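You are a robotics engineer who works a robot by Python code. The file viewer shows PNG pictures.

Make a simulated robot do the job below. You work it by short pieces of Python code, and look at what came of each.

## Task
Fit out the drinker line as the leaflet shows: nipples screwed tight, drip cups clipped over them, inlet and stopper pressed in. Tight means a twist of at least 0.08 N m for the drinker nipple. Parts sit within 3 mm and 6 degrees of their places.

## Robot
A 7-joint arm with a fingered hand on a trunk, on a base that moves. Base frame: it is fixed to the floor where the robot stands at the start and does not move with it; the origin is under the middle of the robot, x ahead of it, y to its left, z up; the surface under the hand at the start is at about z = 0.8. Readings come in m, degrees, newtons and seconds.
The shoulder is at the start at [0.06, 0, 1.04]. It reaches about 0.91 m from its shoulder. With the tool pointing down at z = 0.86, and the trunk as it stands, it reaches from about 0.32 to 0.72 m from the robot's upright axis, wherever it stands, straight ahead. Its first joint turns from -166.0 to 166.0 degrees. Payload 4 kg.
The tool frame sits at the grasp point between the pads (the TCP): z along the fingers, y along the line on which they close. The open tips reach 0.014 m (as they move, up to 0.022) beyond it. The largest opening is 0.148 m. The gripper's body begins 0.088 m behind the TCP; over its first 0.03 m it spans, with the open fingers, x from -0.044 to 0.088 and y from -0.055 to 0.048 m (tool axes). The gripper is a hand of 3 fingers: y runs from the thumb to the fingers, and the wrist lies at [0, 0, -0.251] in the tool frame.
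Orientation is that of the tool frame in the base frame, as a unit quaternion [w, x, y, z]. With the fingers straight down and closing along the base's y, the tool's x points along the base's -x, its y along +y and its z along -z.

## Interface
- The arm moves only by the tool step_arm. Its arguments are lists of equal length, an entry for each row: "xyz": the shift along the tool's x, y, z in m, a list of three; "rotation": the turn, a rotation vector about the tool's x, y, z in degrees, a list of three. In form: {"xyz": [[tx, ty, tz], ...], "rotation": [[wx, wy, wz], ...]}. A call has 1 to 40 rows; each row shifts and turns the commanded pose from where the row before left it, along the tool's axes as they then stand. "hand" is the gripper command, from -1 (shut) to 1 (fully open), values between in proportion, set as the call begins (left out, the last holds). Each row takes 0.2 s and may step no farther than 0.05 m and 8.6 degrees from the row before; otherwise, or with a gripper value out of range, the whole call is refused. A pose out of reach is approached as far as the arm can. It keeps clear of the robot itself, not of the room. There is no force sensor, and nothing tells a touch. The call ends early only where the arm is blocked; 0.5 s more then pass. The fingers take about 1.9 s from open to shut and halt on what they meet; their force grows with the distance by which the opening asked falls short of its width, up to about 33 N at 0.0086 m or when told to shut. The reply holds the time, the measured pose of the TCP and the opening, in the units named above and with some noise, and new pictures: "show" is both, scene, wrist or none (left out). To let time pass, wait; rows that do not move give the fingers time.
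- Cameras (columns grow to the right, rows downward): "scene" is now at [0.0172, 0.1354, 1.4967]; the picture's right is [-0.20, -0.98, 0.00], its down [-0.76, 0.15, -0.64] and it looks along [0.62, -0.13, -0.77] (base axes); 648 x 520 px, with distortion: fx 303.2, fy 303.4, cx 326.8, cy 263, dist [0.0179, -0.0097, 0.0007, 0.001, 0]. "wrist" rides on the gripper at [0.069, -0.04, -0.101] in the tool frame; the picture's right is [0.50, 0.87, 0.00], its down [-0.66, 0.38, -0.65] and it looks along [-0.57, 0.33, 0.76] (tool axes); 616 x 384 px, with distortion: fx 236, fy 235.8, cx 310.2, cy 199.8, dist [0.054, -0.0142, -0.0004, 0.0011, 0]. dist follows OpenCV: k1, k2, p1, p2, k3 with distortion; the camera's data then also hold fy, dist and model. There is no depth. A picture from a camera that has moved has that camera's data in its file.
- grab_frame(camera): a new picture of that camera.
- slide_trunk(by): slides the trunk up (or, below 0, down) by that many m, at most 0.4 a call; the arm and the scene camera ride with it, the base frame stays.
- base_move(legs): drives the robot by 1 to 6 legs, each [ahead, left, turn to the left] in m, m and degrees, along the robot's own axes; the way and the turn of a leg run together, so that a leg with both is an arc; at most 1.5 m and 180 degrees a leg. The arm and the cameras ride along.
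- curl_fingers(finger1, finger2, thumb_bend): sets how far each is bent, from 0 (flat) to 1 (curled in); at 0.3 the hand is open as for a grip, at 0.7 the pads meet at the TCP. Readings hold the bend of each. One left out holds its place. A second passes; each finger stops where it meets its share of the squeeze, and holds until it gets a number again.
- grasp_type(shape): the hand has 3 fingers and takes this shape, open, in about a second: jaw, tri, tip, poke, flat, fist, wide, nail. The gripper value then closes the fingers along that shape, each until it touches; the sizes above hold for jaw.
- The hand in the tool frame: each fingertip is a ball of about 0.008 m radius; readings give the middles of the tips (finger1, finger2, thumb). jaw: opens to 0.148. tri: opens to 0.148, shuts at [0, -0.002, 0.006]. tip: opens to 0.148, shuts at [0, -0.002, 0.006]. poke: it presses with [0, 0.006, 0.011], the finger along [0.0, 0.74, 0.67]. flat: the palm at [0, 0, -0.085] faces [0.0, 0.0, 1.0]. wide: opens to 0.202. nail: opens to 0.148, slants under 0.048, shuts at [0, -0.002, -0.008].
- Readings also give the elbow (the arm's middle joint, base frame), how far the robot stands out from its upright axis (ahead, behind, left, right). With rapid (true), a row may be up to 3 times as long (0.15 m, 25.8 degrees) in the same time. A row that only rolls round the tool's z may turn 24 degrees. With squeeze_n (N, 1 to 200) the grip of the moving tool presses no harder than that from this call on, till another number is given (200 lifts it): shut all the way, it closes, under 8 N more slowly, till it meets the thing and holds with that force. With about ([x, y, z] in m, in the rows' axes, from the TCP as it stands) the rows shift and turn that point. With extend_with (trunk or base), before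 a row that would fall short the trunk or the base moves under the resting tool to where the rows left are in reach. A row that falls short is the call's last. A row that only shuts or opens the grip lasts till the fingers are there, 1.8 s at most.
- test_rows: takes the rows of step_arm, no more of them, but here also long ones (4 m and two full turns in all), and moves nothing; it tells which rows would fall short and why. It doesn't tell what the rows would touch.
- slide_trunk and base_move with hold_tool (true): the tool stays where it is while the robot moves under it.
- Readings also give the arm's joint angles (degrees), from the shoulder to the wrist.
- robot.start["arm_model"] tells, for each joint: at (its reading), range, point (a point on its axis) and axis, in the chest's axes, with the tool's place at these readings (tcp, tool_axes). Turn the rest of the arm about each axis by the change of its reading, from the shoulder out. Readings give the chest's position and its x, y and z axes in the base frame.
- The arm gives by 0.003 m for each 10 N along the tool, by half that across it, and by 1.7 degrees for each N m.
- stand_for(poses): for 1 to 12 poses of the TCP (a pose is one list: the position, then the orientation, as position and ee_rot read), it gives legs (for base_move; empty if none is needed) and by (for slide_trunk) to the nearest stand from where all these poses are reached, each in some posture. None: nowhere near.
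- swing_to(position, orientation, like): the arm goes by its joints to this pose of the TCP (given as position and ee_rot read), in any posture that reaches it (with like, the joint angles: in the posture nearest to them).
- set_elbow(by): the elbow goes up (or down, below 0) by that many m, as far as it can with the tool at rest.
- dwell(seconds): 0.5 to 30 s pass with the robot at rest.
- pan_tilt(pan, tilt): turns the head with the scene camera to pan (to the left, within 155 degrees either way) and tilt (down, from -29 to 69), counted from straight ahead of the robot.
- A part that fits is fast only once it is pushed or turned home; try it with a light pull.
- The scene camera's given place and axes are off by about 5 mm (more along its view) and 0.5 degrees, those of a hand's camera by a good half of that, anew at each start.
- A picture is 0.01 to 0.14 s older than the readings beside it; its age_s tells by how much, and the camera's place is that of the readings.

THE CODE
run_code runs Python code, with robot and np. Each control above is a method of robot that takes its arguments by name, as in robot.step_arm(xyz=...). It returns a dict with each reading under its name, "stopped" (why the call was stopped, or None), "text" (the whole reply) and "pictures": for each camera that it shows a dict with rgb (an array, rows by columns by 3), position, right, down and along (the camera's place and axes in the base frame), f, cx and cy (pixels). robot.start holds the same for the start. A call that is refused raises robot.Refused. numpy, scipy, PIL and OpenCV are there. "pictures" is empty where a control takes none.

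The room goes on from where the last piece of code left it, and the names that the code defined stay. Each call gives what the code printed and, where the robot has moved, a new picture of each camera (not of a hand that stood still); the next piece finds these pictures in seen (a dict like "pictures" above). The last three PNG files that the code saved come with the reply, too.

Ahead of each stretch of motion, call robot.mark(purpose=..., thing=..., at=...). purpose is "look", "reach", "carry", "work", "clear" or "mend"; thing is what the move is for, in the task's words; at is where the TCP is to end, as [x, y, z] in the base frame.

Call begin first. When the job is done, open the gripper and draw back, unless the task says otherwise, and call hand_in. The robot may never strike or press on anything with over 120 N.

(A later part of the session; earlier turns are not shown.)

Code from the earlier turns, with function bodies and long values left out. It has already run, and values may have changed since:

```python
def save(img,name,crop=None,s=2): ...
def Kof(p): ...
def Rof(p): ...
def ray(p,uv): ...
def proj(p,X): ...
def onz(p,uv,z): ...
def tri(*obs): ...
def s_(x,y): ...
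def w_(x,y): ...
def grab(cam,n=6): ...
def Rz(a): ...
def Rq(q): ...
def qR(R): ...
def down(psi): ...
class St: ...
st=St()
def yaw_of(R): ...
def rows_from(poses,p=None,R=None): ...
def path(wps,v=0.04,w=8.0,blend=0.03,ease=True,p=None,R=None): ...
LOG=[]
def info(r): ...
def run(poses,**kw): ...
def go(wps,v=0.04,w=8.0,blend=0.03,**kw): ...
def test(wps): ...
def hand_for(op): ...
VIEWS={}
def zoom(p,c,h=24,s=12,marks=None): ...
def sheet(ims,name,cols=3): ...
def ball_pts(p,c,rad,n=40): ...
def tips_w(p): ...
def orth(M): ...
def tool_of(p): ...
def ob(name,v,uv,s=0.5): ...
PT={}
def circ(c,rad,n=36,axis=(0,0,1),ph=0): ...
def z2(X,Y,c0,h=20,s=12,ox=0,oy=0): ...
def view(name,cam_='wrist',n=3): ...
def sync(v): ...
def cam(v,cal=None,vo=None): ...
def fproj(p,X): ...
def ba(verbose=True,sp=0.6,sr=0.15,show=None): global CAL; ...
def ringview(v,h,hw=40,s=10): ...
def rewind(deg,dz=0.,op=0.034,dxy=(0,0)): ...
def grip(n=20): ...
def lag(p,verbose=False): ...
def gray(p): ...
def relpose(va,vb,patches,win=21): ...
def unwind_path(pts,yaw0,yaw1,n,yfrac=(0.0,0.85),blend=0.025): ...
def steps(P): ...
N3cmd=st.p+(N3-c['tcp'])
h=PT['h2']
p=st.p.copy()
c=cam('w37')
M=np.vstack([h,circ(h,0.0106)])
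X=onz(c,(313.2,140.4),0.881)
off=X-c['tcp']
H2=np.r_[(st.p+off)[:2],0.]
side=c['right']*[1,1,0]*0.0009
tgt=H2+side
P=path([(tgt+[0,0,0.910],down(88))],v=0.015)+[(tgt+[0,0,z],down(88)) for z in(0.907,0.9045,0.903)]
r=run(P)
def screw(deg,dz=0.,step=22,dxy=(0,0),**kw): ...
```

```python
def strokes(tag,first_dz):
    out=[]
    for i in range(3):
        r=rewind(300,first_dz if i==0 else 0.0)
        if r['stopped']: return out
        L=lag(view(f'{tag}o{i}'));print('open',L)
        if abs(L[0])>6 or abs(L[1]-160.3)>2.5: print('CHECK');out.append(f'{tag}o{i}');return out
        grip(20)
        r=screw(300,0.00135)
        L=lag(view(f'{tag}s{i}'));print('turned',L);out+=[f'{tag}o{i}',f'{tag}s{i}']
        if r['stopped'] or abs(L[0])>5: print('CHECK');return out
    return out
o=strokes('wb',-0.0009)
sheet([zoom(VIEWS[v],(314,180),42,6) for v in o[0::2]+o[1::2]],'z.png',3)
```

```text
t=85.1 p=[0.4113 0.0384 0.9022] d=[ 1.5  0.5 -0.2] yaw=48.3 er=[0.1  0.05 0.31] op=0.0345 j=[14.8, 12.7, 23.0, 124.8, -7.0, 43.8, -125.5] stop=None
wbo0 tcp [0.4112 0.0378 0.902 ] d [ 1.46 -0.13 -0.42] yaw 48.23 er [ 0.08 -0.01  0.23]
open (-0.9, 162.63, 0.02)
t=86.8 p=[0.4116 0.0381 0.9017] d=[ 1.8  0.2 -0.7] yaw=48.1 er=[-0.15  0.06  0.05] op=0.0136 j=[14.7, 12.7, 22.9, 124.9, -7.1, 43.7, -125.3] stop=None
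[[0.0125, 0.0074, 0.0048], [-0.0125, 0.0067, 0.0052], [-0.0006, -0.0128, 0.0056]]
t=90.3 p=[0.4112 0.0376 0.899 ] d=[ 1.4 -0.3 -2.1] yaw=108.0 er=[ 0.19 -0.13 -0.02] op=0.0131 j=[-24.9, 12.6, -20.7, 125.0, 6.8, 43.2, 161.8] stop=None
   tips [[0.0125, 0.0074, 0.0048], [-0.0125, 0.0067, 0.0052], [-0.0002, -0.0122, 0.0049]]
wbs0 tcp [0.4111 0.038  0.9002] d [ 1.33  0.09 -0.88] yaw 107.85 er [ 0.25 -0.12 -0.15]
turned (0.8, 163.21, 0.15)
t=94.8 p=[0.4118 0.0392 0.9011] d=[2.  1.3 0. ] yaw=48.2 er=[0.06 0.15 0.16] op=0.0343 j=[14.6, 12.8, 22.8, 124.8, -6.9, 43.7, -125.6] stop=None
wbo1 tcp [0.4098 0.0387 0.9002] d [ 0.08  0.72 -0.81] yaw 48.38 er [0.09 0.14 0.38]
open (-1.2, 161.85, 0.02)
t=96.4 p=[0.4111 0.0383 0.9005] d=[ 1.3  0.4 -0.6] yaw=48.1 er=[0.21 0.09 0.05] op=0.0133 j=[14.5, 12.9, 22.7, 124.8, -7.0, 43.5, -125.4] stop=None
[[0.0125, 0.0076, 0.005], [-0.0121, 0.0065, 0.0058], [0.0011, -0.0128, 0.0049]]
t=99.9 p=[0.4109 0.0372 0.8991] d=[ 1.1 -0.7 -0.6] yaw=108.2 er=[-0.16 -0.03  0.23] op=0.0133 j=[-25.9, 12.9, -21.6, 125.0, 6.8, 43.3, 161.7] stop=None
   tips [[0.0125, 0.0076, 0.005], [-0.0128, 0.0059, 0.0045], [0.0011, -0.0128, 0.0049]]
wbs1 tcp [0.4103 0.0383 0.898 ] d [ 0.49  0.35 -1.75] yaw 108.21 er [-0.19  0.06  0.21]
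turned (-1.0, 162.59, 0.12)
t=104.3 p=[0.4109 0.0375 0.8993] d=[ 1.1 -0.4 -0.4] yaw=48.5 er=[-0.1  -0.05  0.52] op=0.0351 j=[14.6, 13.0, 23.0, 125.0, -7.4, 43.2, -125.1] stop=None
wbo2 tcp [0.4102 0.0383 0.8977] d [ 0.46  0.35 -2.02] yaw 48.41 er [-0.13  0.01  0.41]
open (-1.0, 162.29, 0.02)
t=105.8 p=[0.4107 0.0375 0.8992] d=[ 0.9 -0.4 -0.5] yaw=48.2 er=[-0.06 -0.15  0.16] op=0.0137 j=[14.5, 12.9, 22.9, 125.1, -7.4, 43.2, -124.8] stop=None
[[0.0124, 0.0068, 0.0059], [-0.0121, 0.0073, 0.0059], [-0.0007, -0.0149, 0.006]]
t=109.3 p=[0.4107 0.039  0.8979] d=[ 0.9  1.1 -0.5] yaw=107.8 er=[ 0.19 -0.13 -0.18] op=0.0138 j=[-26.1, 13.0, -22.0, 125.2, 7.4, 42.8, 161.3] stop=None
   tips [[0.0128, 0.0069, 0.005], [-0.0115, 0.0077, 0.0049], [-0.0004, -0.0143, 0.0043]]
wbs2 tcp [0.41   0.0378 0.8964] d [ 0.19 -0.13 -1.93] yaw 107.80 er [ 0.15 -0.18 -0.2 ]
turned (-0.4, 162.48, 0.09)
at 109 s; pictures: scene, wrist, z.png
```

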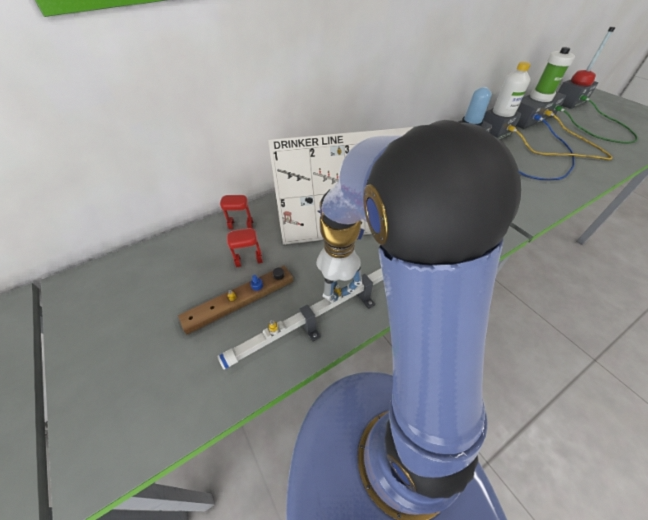

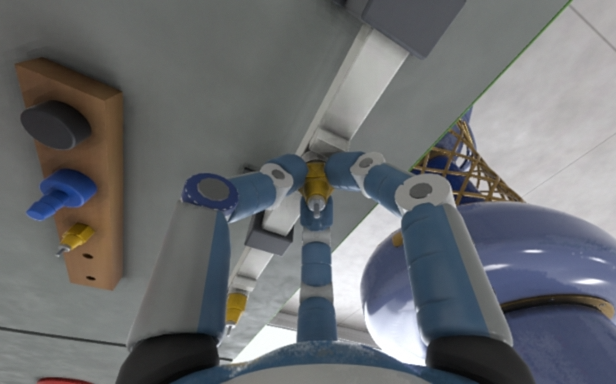

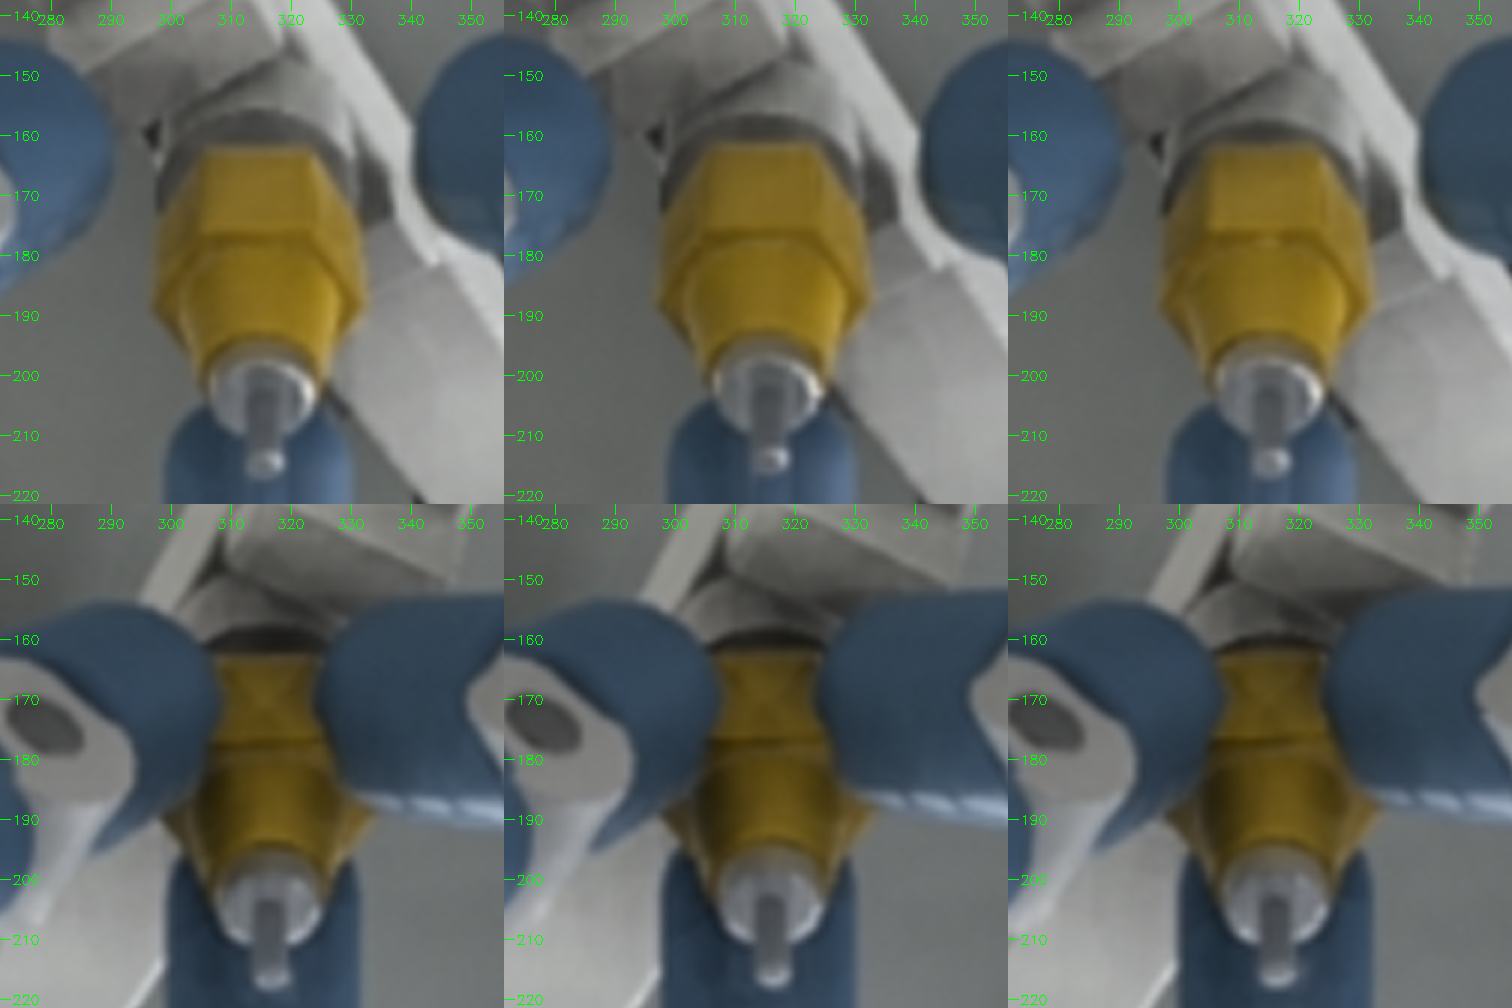

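```python
def finish(tag,up=0.0006,first=150):
    rewind(300,-up); print('open',lag(view(tag+'o')))
    grip(20)
    screw(first,0.0007); L=lag(view(tag+'0'));print('lag',L); names=[tag+'0']; tot=first
    for i in range(1,6):
        if abs(L[0])>15 or L[2]>0.3: break
        a=40 if L[0]>-3.5 else float(np.clip((19+L[0])*2.2,10,30))
        if tot+a>315: break
        screw(a,0.,step=14); tot+=a; L=lag(view(f'{tag}{i}'));print('lag',L,'total',tot); names.append(f'{tag}{i}')
    return names
o=finish('wc')
sheet([zoom(VIEWS[v],(314,185),50,8) for v in o[-4:]],'z.png',2)
```

```text
t=113.8 p=[0.4103 0.0387 0.8983] d=[ 0.5  0.8 -0.7] yaw=48.3 er=[0.06 0.15 0.31] op=0.0354 j=[14.7, 13.1, 22.8, 125.0, -7.2, 43.2, -125.5] stop=None
wco tcp [0.4123 0.0381 0.898 ] d [ 2.51  0.11 -0.99] yaw 48.24 er [-0.07  0.06  0.24]
open (-4.5, 162.19, 0.04)
t=115.4 p=[0.4116 0.0388 0.8982] d=[ 1.8  0.9 -0.8] yaw=48.1 er=[0.16 0.2  0.05] op=0.016 j=[14.6, 13.2, 22.7, 125.1, -7.2, 43.0, -125.2] stop=None
[[0.0115, 0.0069, 0.005], [-0.0123, 0.0065, 0.0048], [-0.0004, -0.0149, 0.0053]]
t=117.7 p=[0.4114 0.0368 0.8981] d=[ 1.6 -1.1 -0.2] yaw=-102.2 er=[-0.09 -0.07 -0.18] op=0.0159 j=[-6.3, 12.2, 0.0, 125.2, -0.3, 42.5, 18.6] stop=None
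   tips [[0.0115, 0.0069, 0.005], [-0.0123, 0.0065, 0.0048], [-0.0004, -0.0149, 0.0053]]
wc0 tcp [0.4111 0.0369 0.8984] d [ 1.38 -1.07  0.11] yaw -102.13 er [-0.12 -0.08 -0.13]
lag (-3.4, 162.63, 0.06)
t=118.6 p=[0.4111 0.0366 0.898 ] d=[ 1.3 -1.3 -0.3] yaw=-141.8 er=[-0.18  0.18  0.17] op=0.016 j=[-11.4, 12.5, -5.7, 125.0, 1.6, 42.7, 56.3] stop=None
   tips [[0.0117, 0.0053, 0.0062], [-0.0111, 0.008, 0.0044], [-0.0004, -0.0149, 0.0053]]
wc1 tcp [0.4115 0.0363 0.8963] d [ 1.7  -1.63 -1.94] yaw -141.64 er [0.   0.11 0.36]
lag (-7.0, 162.42, 0.03) total 190
t=119.4 p=[0.4114 0.0372 0.8964] d=[ 1.6 -0.7 -1.9] yaw=-168.1 er=[-0.15  0.33  0.33] op=0.016 j=[-14.9, 12.5, -9.6, 125.1, 3.0, 42.8, 81.3] stop=None
   tips [[0.014, 0.0058, 0.0047], [-0.0106, 0.0097, 0.0055], [-0.0004, -0.0149, 0.0053]]
wc2 tcp [0.4101 0.036  0.895 ] d [ 0.38 -1.95 -3.28] yaw -168.07 er [-0.05  0.25  0.33]
lag (-15.1, 161.5, 0.11) total 216.4
at 119 s; pictures: scene, wrist, z.png
```

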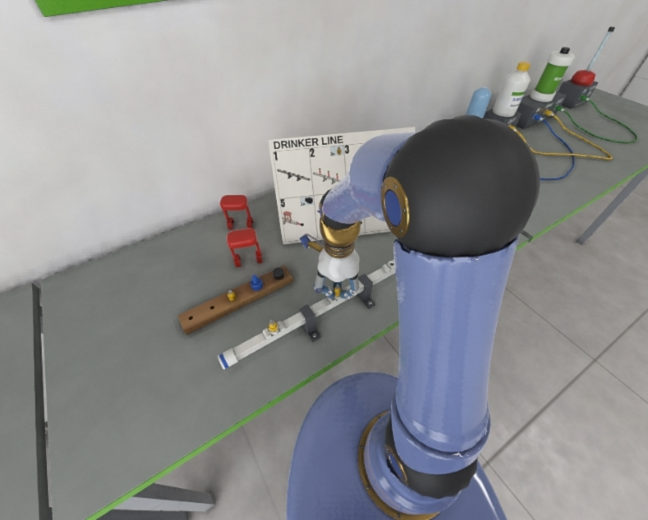

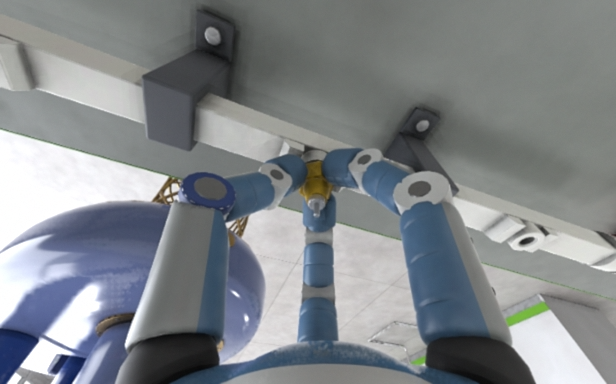

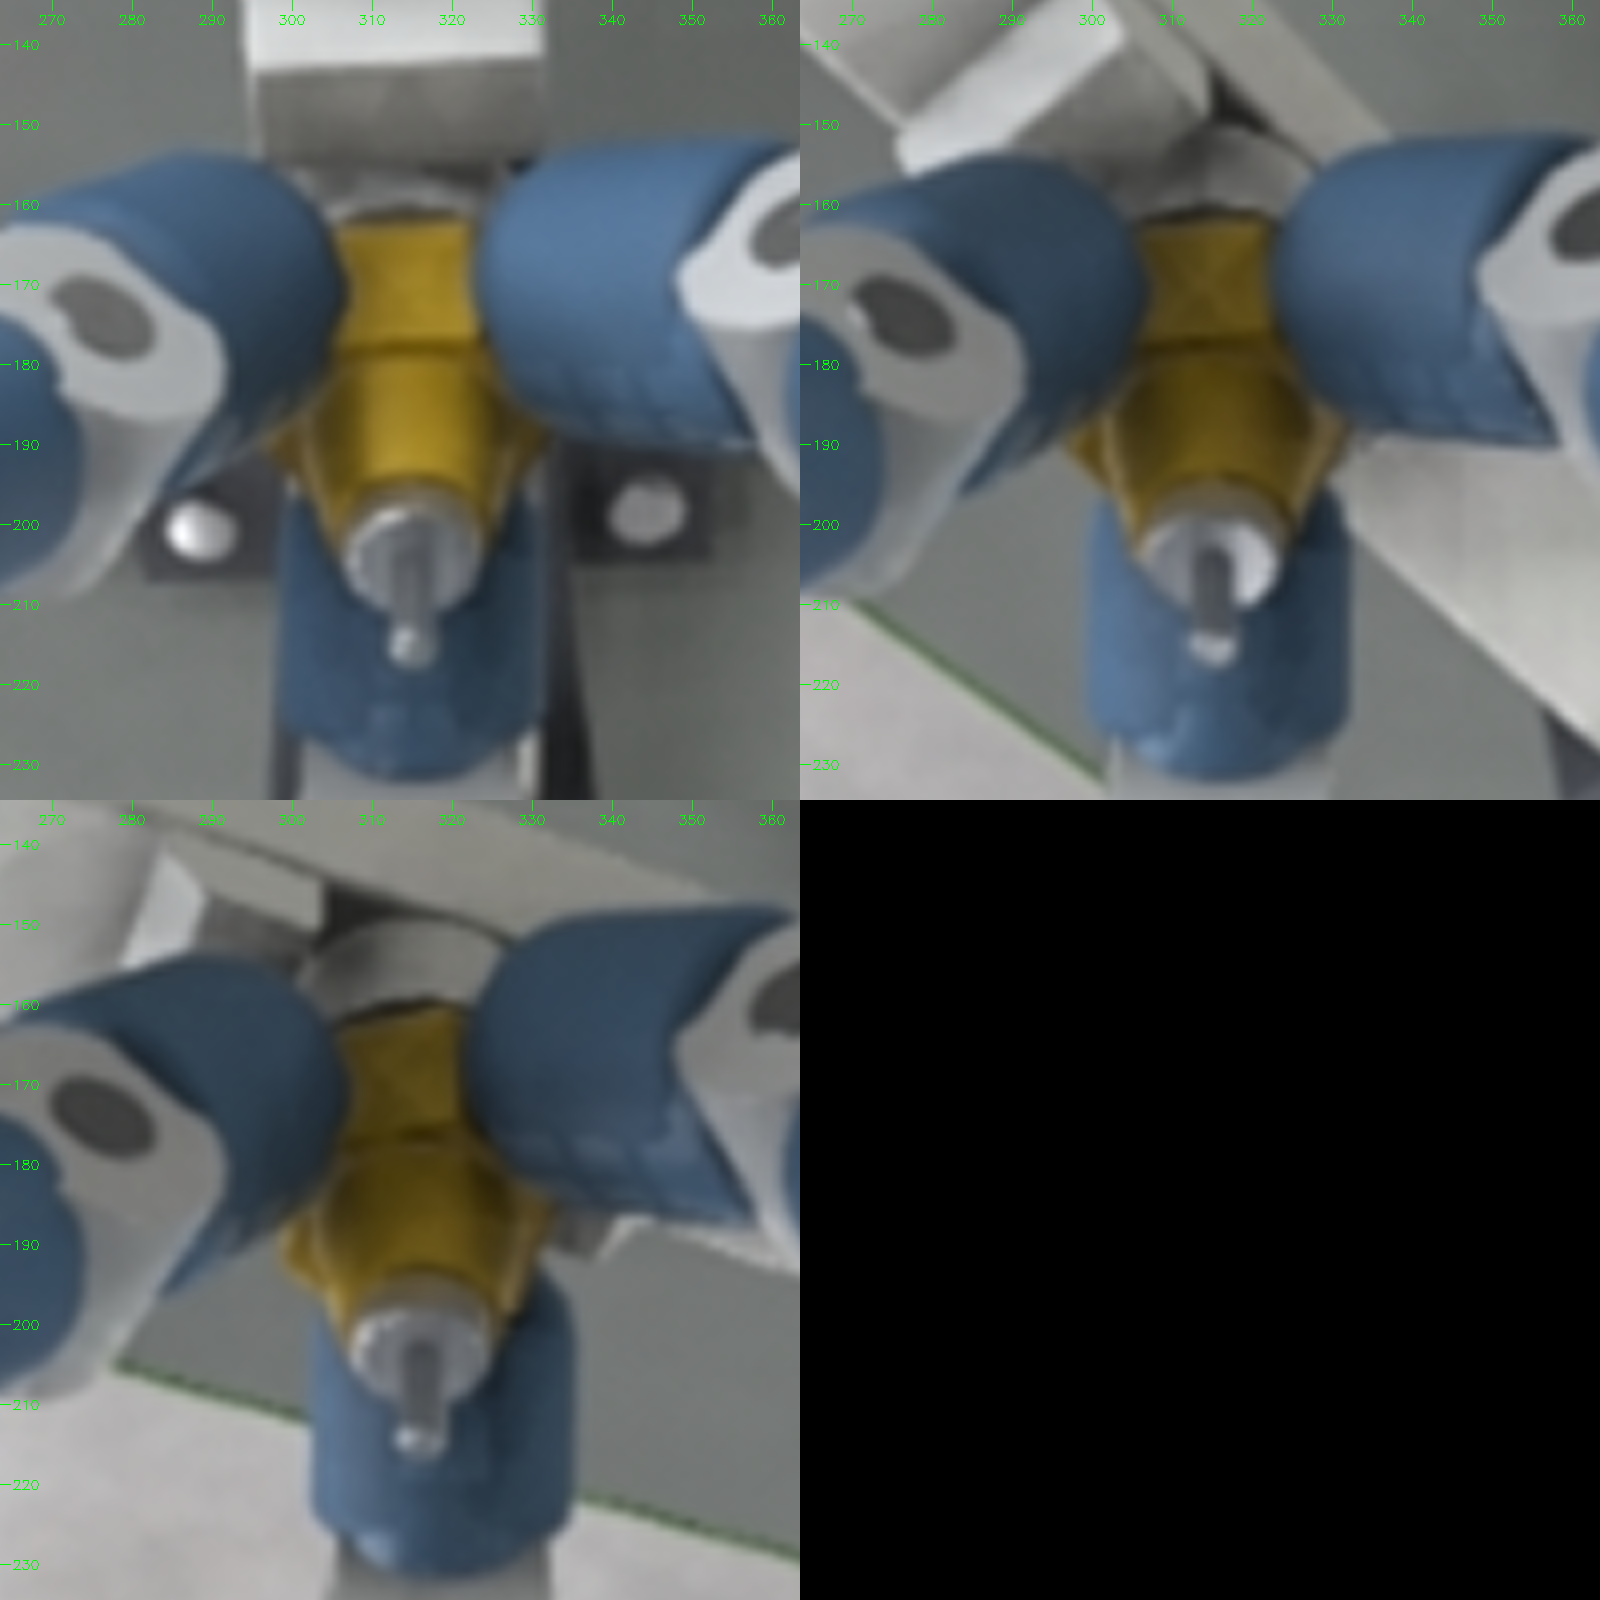

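```python
screw(18,0.,step=9);print(lag(view('wc3')))
sheet([zoom(VIEWS[v],(314,185),50,8) for v in('w32','wc3')],'z.png',2)
```

```text
t=120.3 p=[0.4084 0.0377 0.8966] d=[-1.4 -0.2 -1.7] yaw=174.4 er=[-0.11  0.01  0.78] op=0.016 j=[-17.4, 12.2, -12.2, 125.6, 3.7, 42.5, 98.4] stop=None
   tips [[0.0168, 0.0029, 0.0044], [-0.0066, 0.0111, 0.004], [-0.0004, -0.0149, 0.0053]]
wc3 tcp [0.4079 0.0374 0.8968] d [-1.87 -0.51 -1.49] yaw 174.31 er [ 0.04 -0.15  0.71]
(-21.6, 159.05, 0.57)
at 120 s; pictures: scene, wrist, z.png
```

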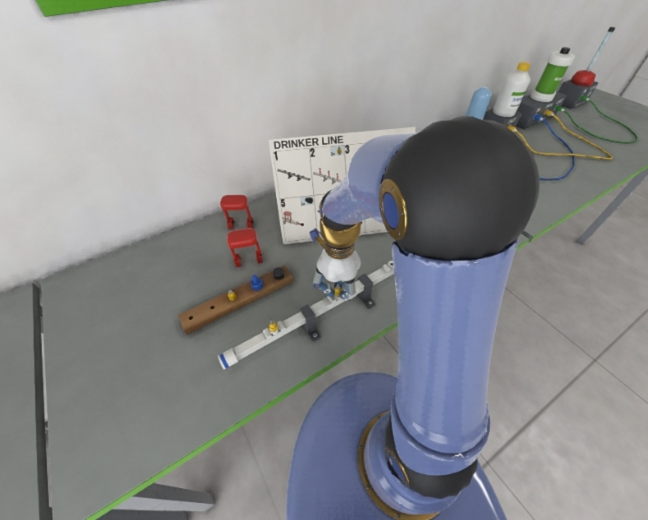

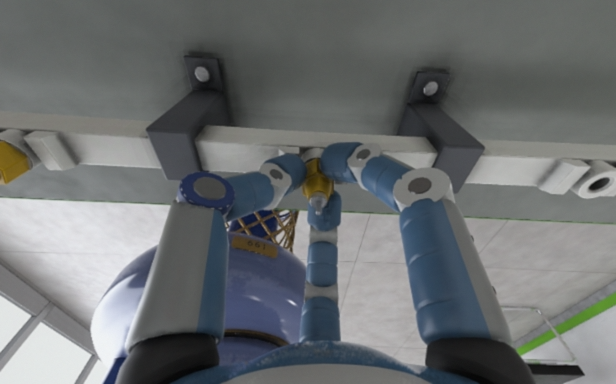

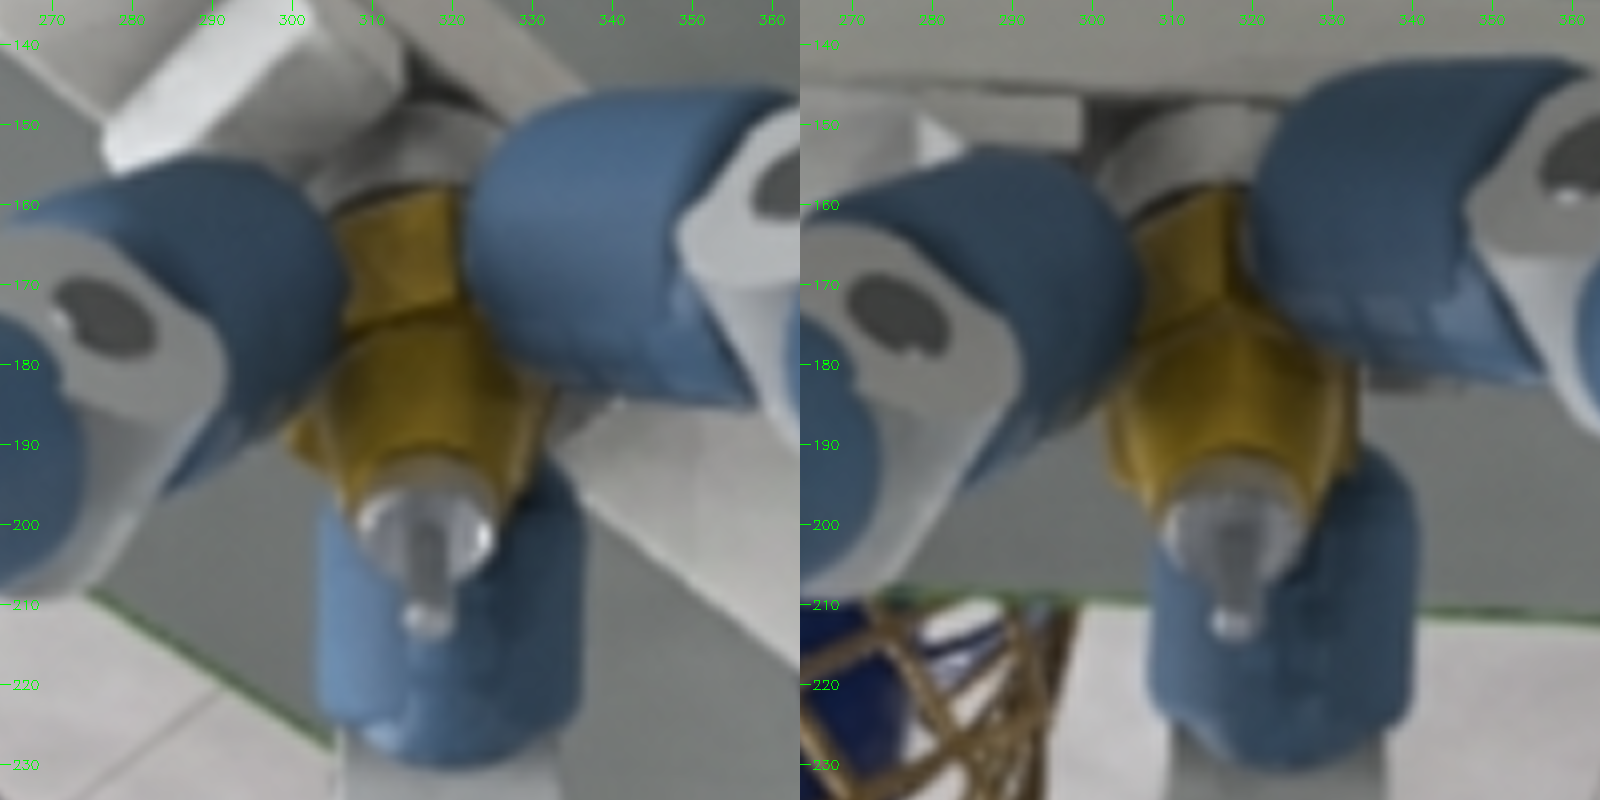

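```python
robot.mark(purpose='clear',thing='drinker nipple',at=[H2[0],H2[1],0.96])
r=run([(st.p,st.R)],hand=hand_for(0.038))
view('wc4')
g=np.array([N3cmd[0]+0.0005,N3cmd[1],0.8398])
robot.mark(purpose='reach',thing='drinker nipple',at=g.tolist())
y0=yaw_of(st.R)-360
P=unwind_path([[st.p[0],st.p[1],0.964],[g[0],g[1],0.935],[g[0],g[1],0.868]],y0,81.2,20,(0.0,0.9));steps(P);print(y0)
r=run(P,rapid=True)
view('w40');c=cam('w40')
n=PT['n3']
sheet([zoom(c,proj(c,n+[0,0,-0.018]),30,12,proj(c,n)),zoom(VIEWS['wc4'],(314,180),45,8)],'z.png',2);print(proj(c,n))
```

```text
t=121.7 p=[0.4108 0.0369 0.8966] d=[ 1.  -1.  -1.7] yaw=173.9 er=[-0.12 -0.11  0.33] op=0.0384 j=[-17.4, 12.4, -12.3, 125.2, 3.7, 42.6, 98.8] stop=None
wc4 tcp [0.409  0.0375 0.8989] d [-0.78 -0.47  0.68] yaw 173.85 er [-0.16 -0.17  0.25]
20 rows; max step 0.0219 16.7
-186.3999999999999
t=126.1 p=[0.4932 0.2975 0.8664] d=[-0.6 -0.  -1.6] yaw=81.4 er=[0.  0.  0.2] op=0.0384 j=[-12.8, 43.9, 33.2, 86.1, -26.6, 58.1, -118.5] stop=None
w40 tcp [0.4928 0.2974 0.8672] d [-1.07 -0.16 -0.78] yaw 81.44 er [-0.3   0.1   0.24]
[315.0033 181.6738]
at 126 s; pictures: scene, wrist, z.png
```

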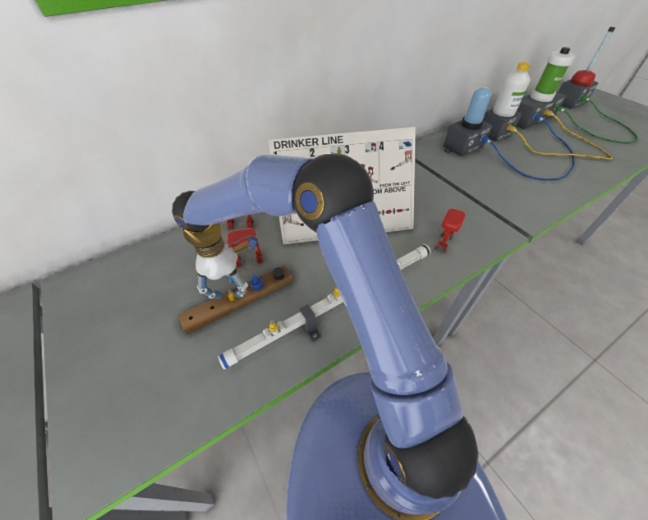

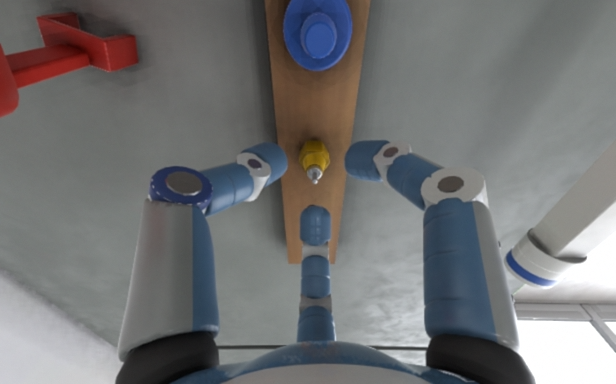

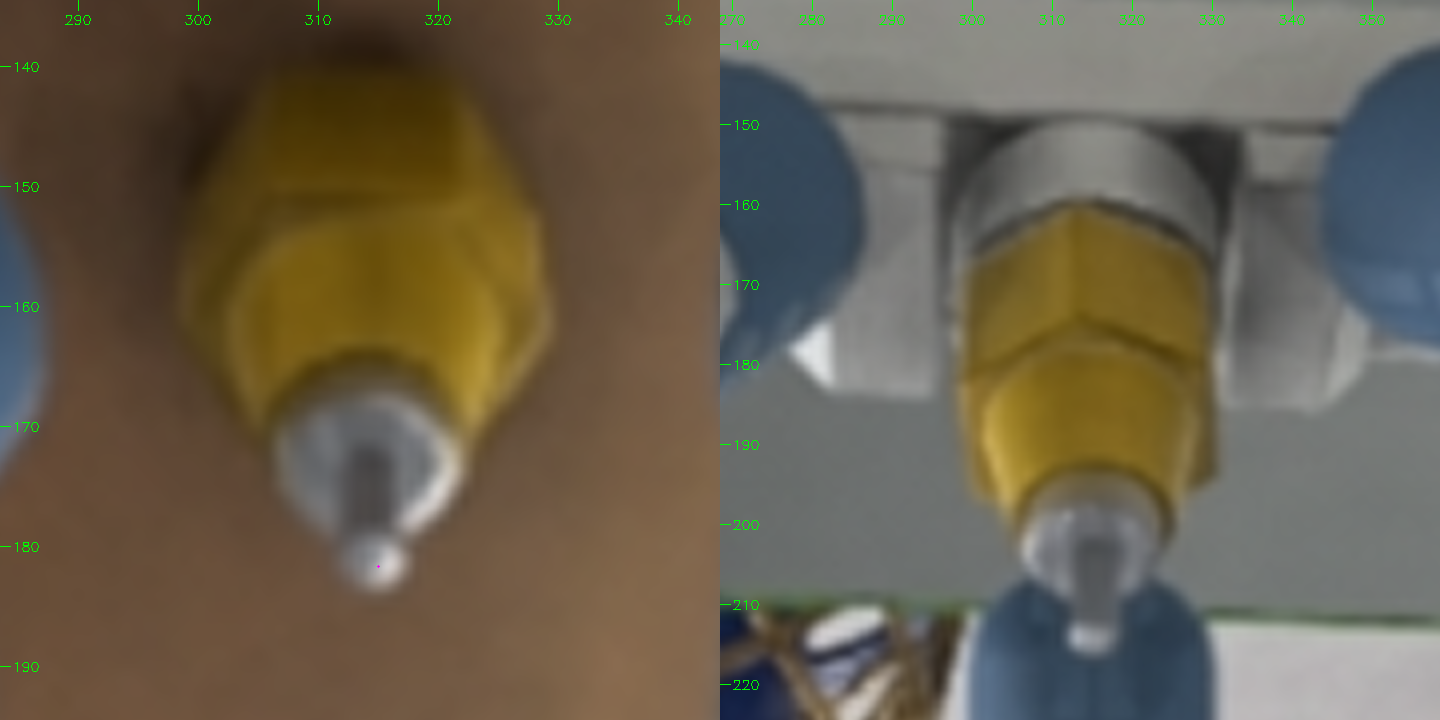

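```python
X=onz(c,(314.7,181.4),0.8577); off=X-c['tcp']; print(off*1000)
tgt=np.array([st.p[0]+off[0],st.p[1]+off[1],0.8403])
go([(tgt,down(81.0))],v=0.02)
view('w41')
grip(20)
print(lag(view('w42')))
sheet([zoom(VIEWS[v],(314,185),50,8) for v in('w41','w42')],'z.png',2)
```

```text
[-0.2787  0.3793 -9.5242]
t=126.9 p=[0.4934 0.2989 0.8373] d=[-0.2  1.  -3. ] yaw=81.4 er=[-0.07  0.09  0.4 ] op=0.0384 j=[-13.5, 46.4, 32.0, 86.9, -28.0, 55.0, -117.5] stop=None
w41 tcp [0.4931 0.2986 0.8391] d [-0.5   0.68 -1.2 ] yaw 81.32 er [-0.16  0.08  0.32]
t=128.4 p=[0.4937 0.2988 0.8376] d=[ 0.1  0.9 -2.7] yaw=81.4 er=[0.  0.  0.4] op=0.0136 j=[-13.5, 46.3, 32.0, 87.0, -28.0, 54.9, -117.4] stop=None
[[0.0132, 0.0068, 0.0047], [-0.0129, 0.0077, 0.0051], [0.0001, -0.0113, 0.0049]]
w42 tcp [0.4933 0.2985 0.8394] d [-0.21  0.53 -0.92] yaw 81.29 er [-0.14 -0.01  0.29]
(3.5, 163.16, 0.2)
at 128 s; pictures: scene, wrist, z.png
```

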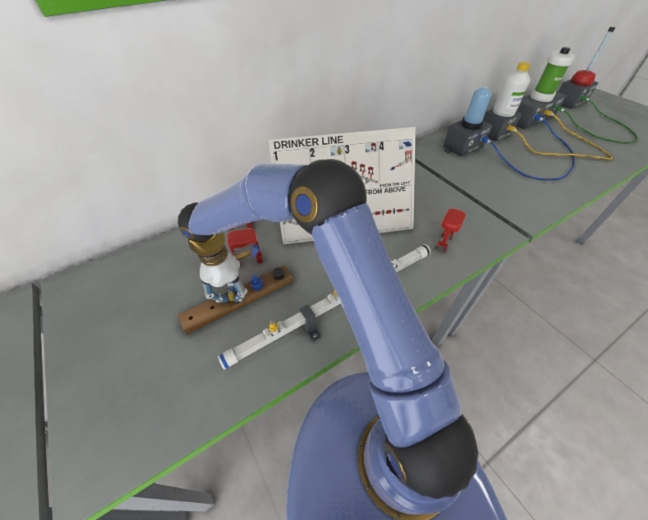

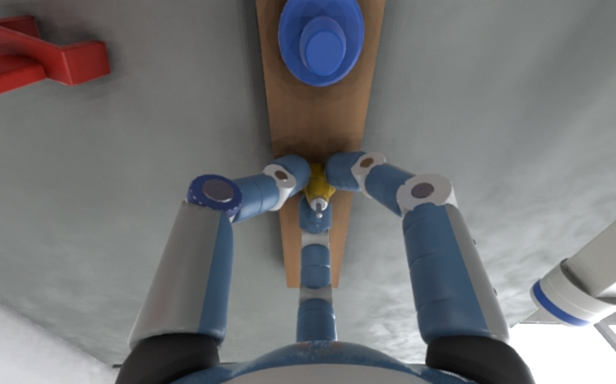

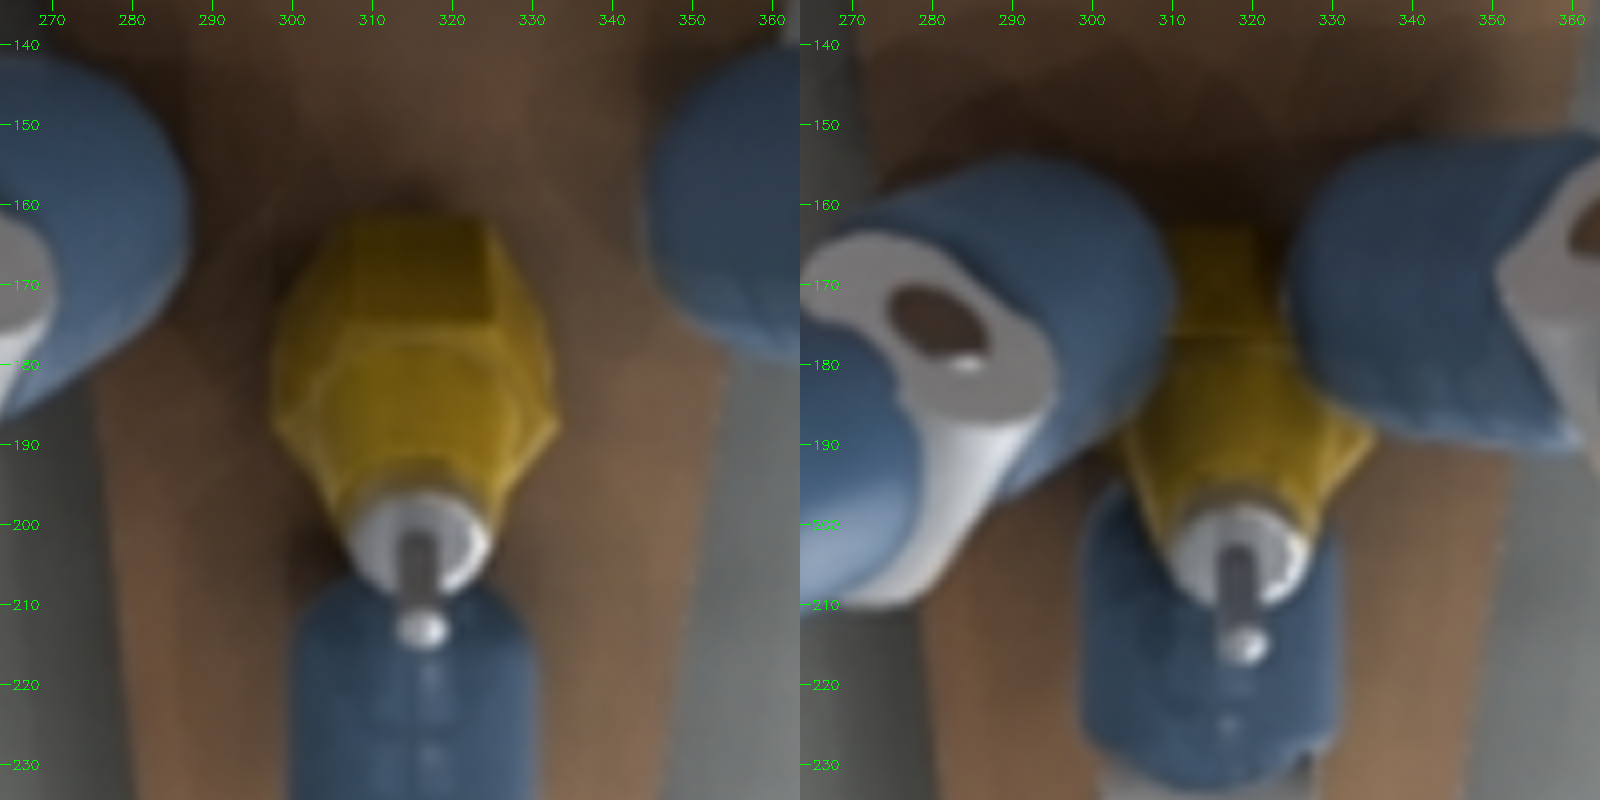

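```python
h=np.array([0.4710,-0.1203,0.881])
robot.mark(purpose='carry',thing='drinker nipple',at=[h[0],h[1],0.905])
p=st.p.copy()
P=[(p+[0,0,0.006],st.R),(p+[0,0,0.016],st.R),(p+[0,0,0.032],st.R)]
P+=path([(p+[0,-0.012,0.10],down(81)),([h[0],h[1],0.945],down(67))],p=P[-1][0],R=st.R)
r=run(P);print(r['text'].split('\n')[9],r['fingertips'])
view('w43');c=cam('w43')
M=np.vstack([h,circ(h,0.0106)])
sheet([zoom(c,(314,175),50,9,proj(c,M)),zoom(c,proj(c,h),25,18,proj(c,M))],'z.png',2);print(proj(c,h),lag(c))
```

```text
t=132.5 p=[ 0.4728 -0.1186  0.944 ] d=[ 1.8  1.7 -1. ] yaw=67.3 er=[-0.03  0.25  0.32] op=0.0137 j=[38.4, 20.5, 27.1, 105.6, -11.2, 56.7, -163.8] stop=None
joints allow a turn about the tool's z of: [360.0, -10.0] [[0.0132, 0.0068, 0.0047], [-0.0122, 0.0082, 0.005], [0.0001, -0.0105, 0.005]]
w43 tcp [ 0.4719 -0.1193  0.9446] d [ 0.86  1.03 -0.4 ] yaw 67.27 er [-0.15  0.23  0.27]
[314.53   137.9951] (2.2, 162.85, 0.36)
at 132 s; pictures: scene, wrist, z.png
```

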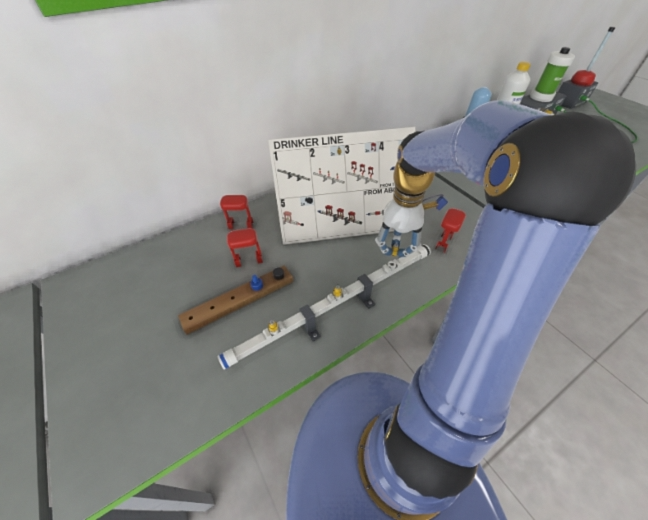

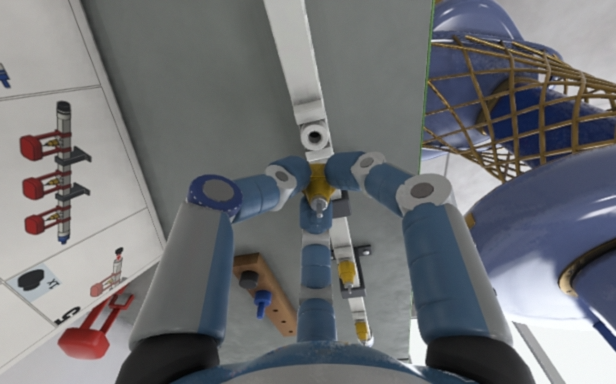

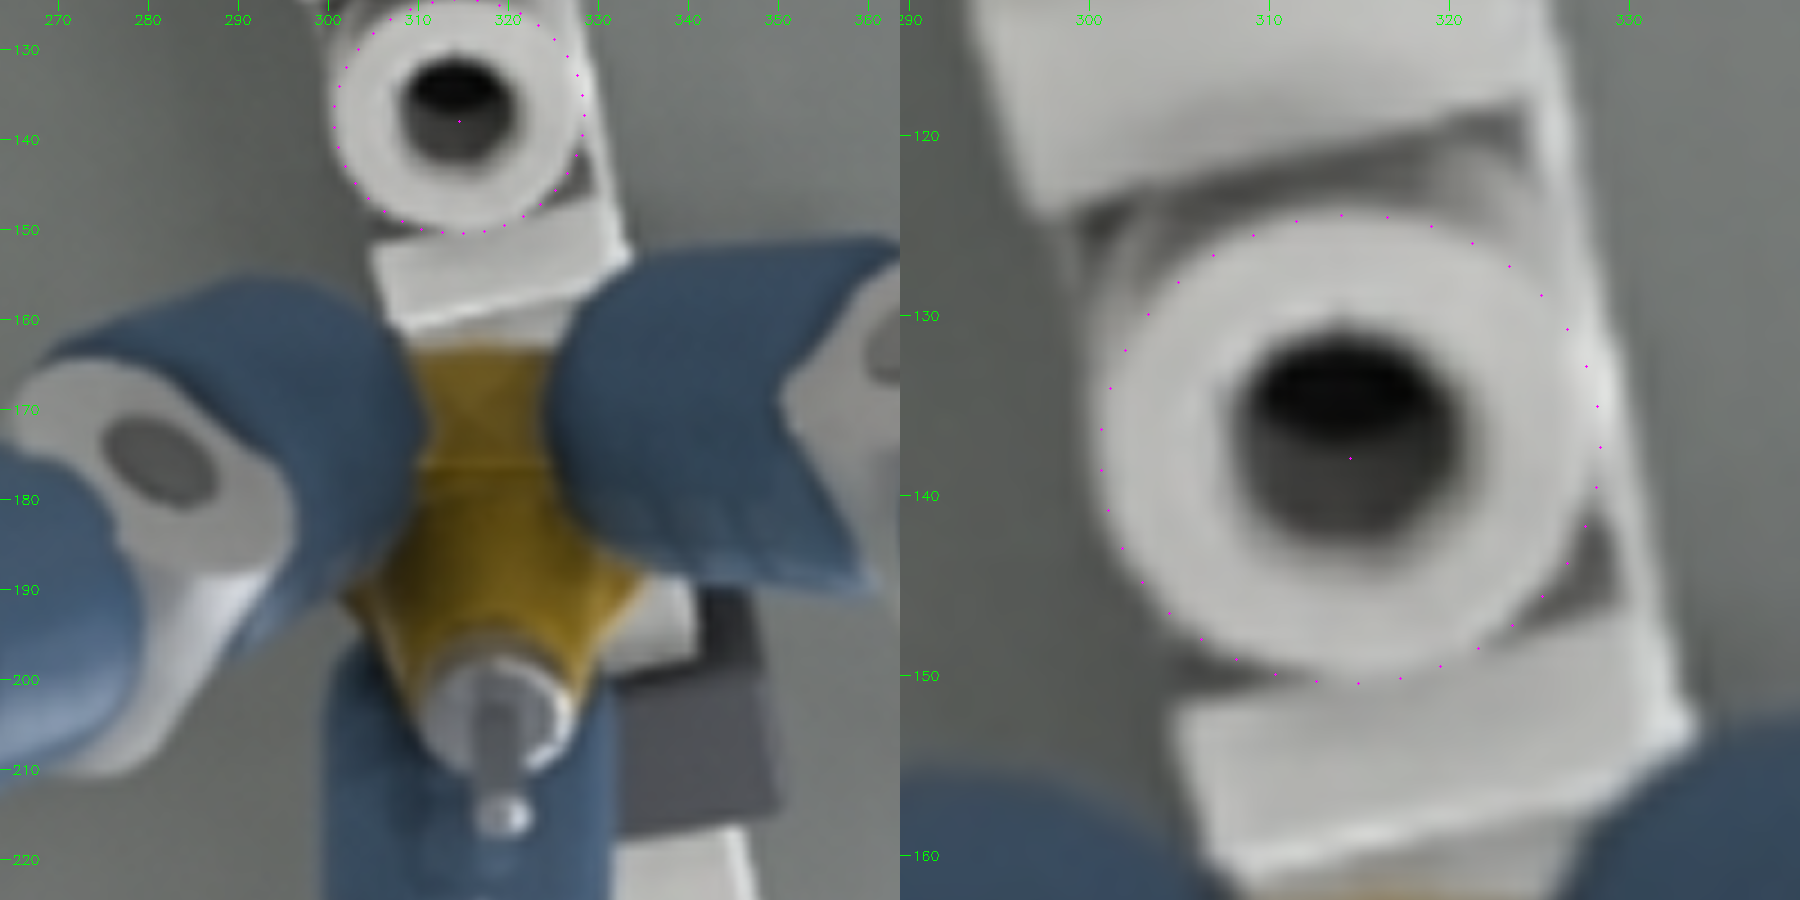

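```python
ob('h3','w43',(314.5,137.6),0.3)
X=onz(c,(314.5,137.6),0.881); off=X-c['tcp']; print(X,off*1000)
H3=np.r_[(st.p+off)[:2],0.]
noff=np.array([0,0.0020,0])
tgt=H3-down(67)@noff
P=path([(tgt+[0,0,0.909],down(67))],v=0.015)+[(tgt+[0,0,z],down(67)) for z in(0.906,0.9038,0.9024)]
r=run(P)
view('w44');print(lag(VIEWS['w44']))
sheet([ringview('w38',PT['h1'],50,8),ringview('w44',PT['h1'],50,8)],'z.png',2)
```

```text
[ 0.4711 -0.1206  0.881 ] [ -0.7904  -1.3437 -63.6035]
t=134.2 p=[ 0.4745 -0.1223  0.9036] d=[2.4 0.1 1.2] yaw=67.4 er=[-0.13  0.19  0.41] op=0.0136 j=[37.3, 24.5, 25.8, 108.1, -13.8, 50.6, -162.0] stop=None
w44 tcp [ 0.473  -0.1221  0.904 ] d [0.96 0.28 1.64] yaw 67.32 er [-0.18  0.16  0.32]
(1.7, 163.22, 0.23)
at 134 s; pictures: scene, wrist, z.png
```

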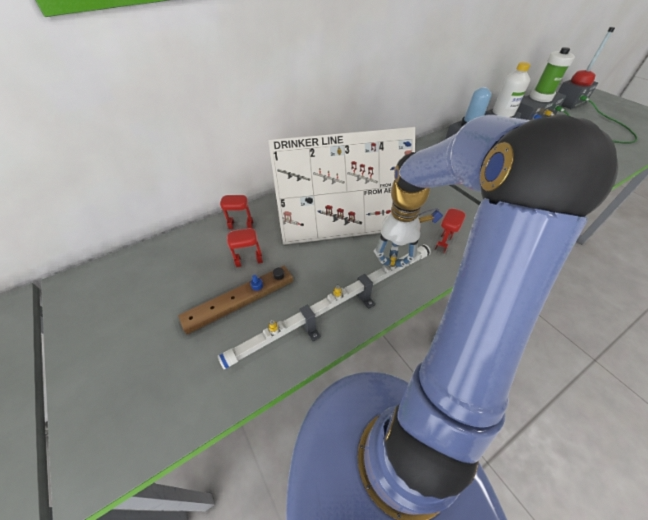

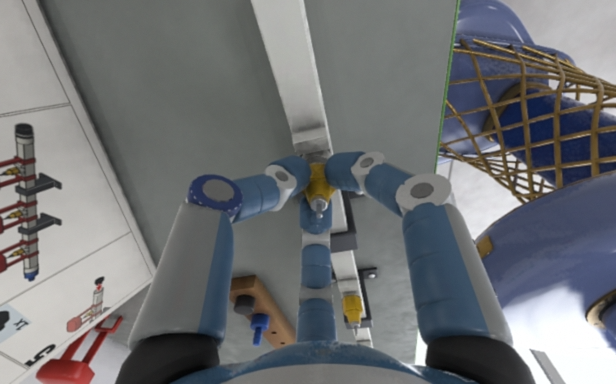

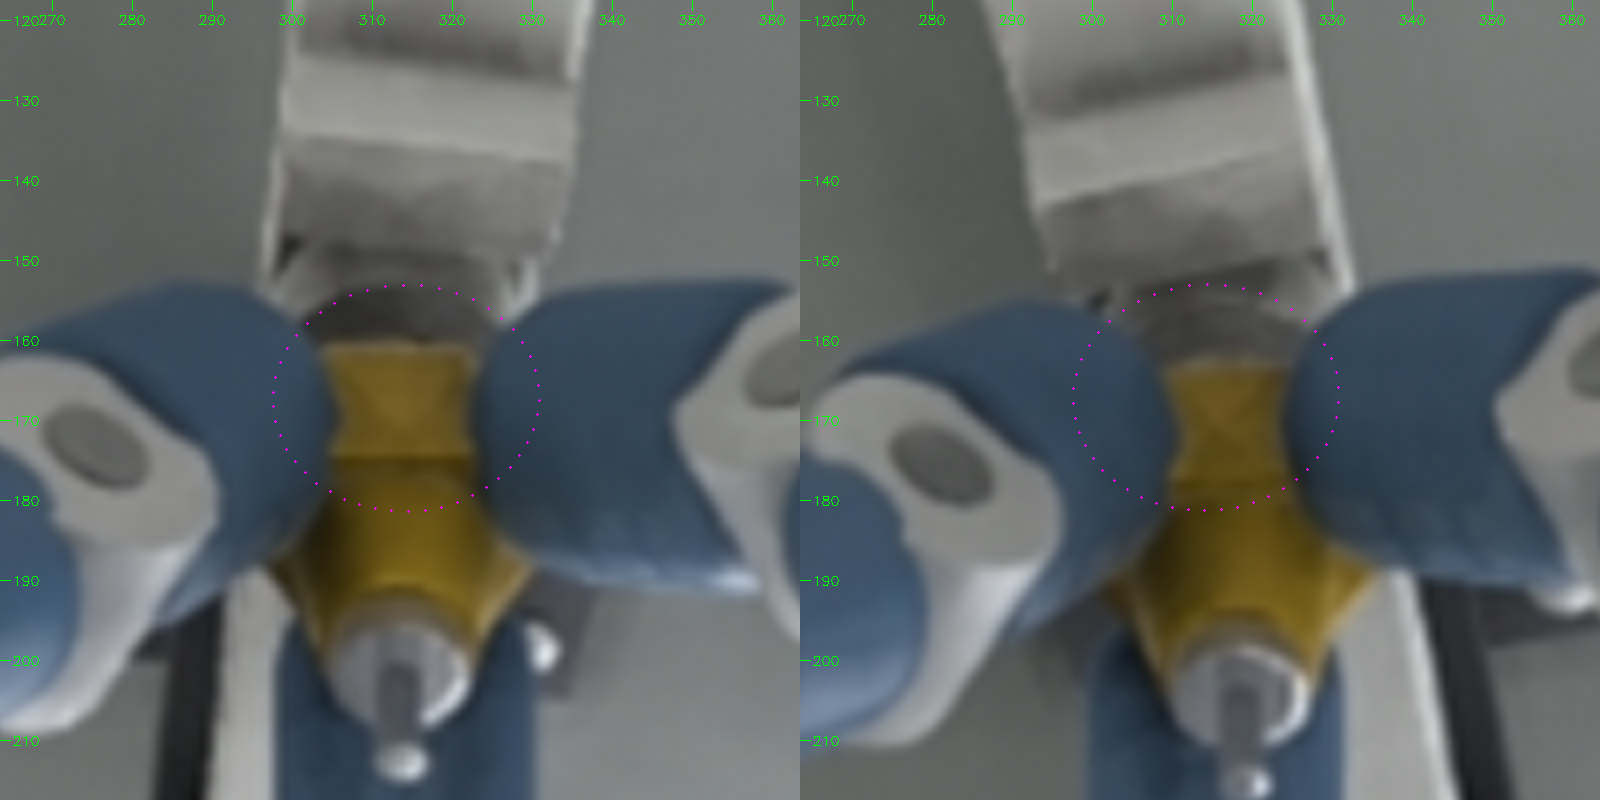

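```python
robot.mark(purpose='work',thing='drinker nipple',at=[H3[0],H3[1],0.897])
X=[[0,0,0]]*7+[[0,0,0.0008]]+[[0,0,0]]*8; W=[[0,0,22.1]]*7+[[0,0,8.5]]+[[0,0,22.1]]*8
try:
    r=robot.step_arm(xyz=X,rotation=W,about=[0,0.0018,0])
except robot.Refused as e:
    print('refused',e); r=robot.step_arm(xyz=X,rotation=W,about=[0,0.0018,0],rapid=True)
a=np.array([0,0.0018,0]); cpt=st.p+st.R@a+[0,0,-0.0008]; st.R=st.R@Rz(340); st.p=cpt-st.R@a; st.last=r; info(r)
view('w45');print(lag(VIEWS['w45']))
sheet([zoom(VIEWS[v],(314,180),45,9) for v in('w44','w45')],'z.png',2)
```

```text
t=137.8 p=[ 0.4727 -0.1214  0.9021] d=[0.5 0.4 0.5] yaw=87.2 er=[ 0.07 -0.25  0.25] op=0.0138 j=[-19.2, 29.0, -45.0, 108.5, 25.8, 52.8, 144.5] stop=None
w45 tcp [ 0.4726 -0.1213  0.9031] d [0.44 0.54 1.45] yaw 87.39 er [ 0.14 -0.29  0.39]
(6.4, 163.53, 0.32)
at 138 s; pictures: scene, wrist, z.png
```

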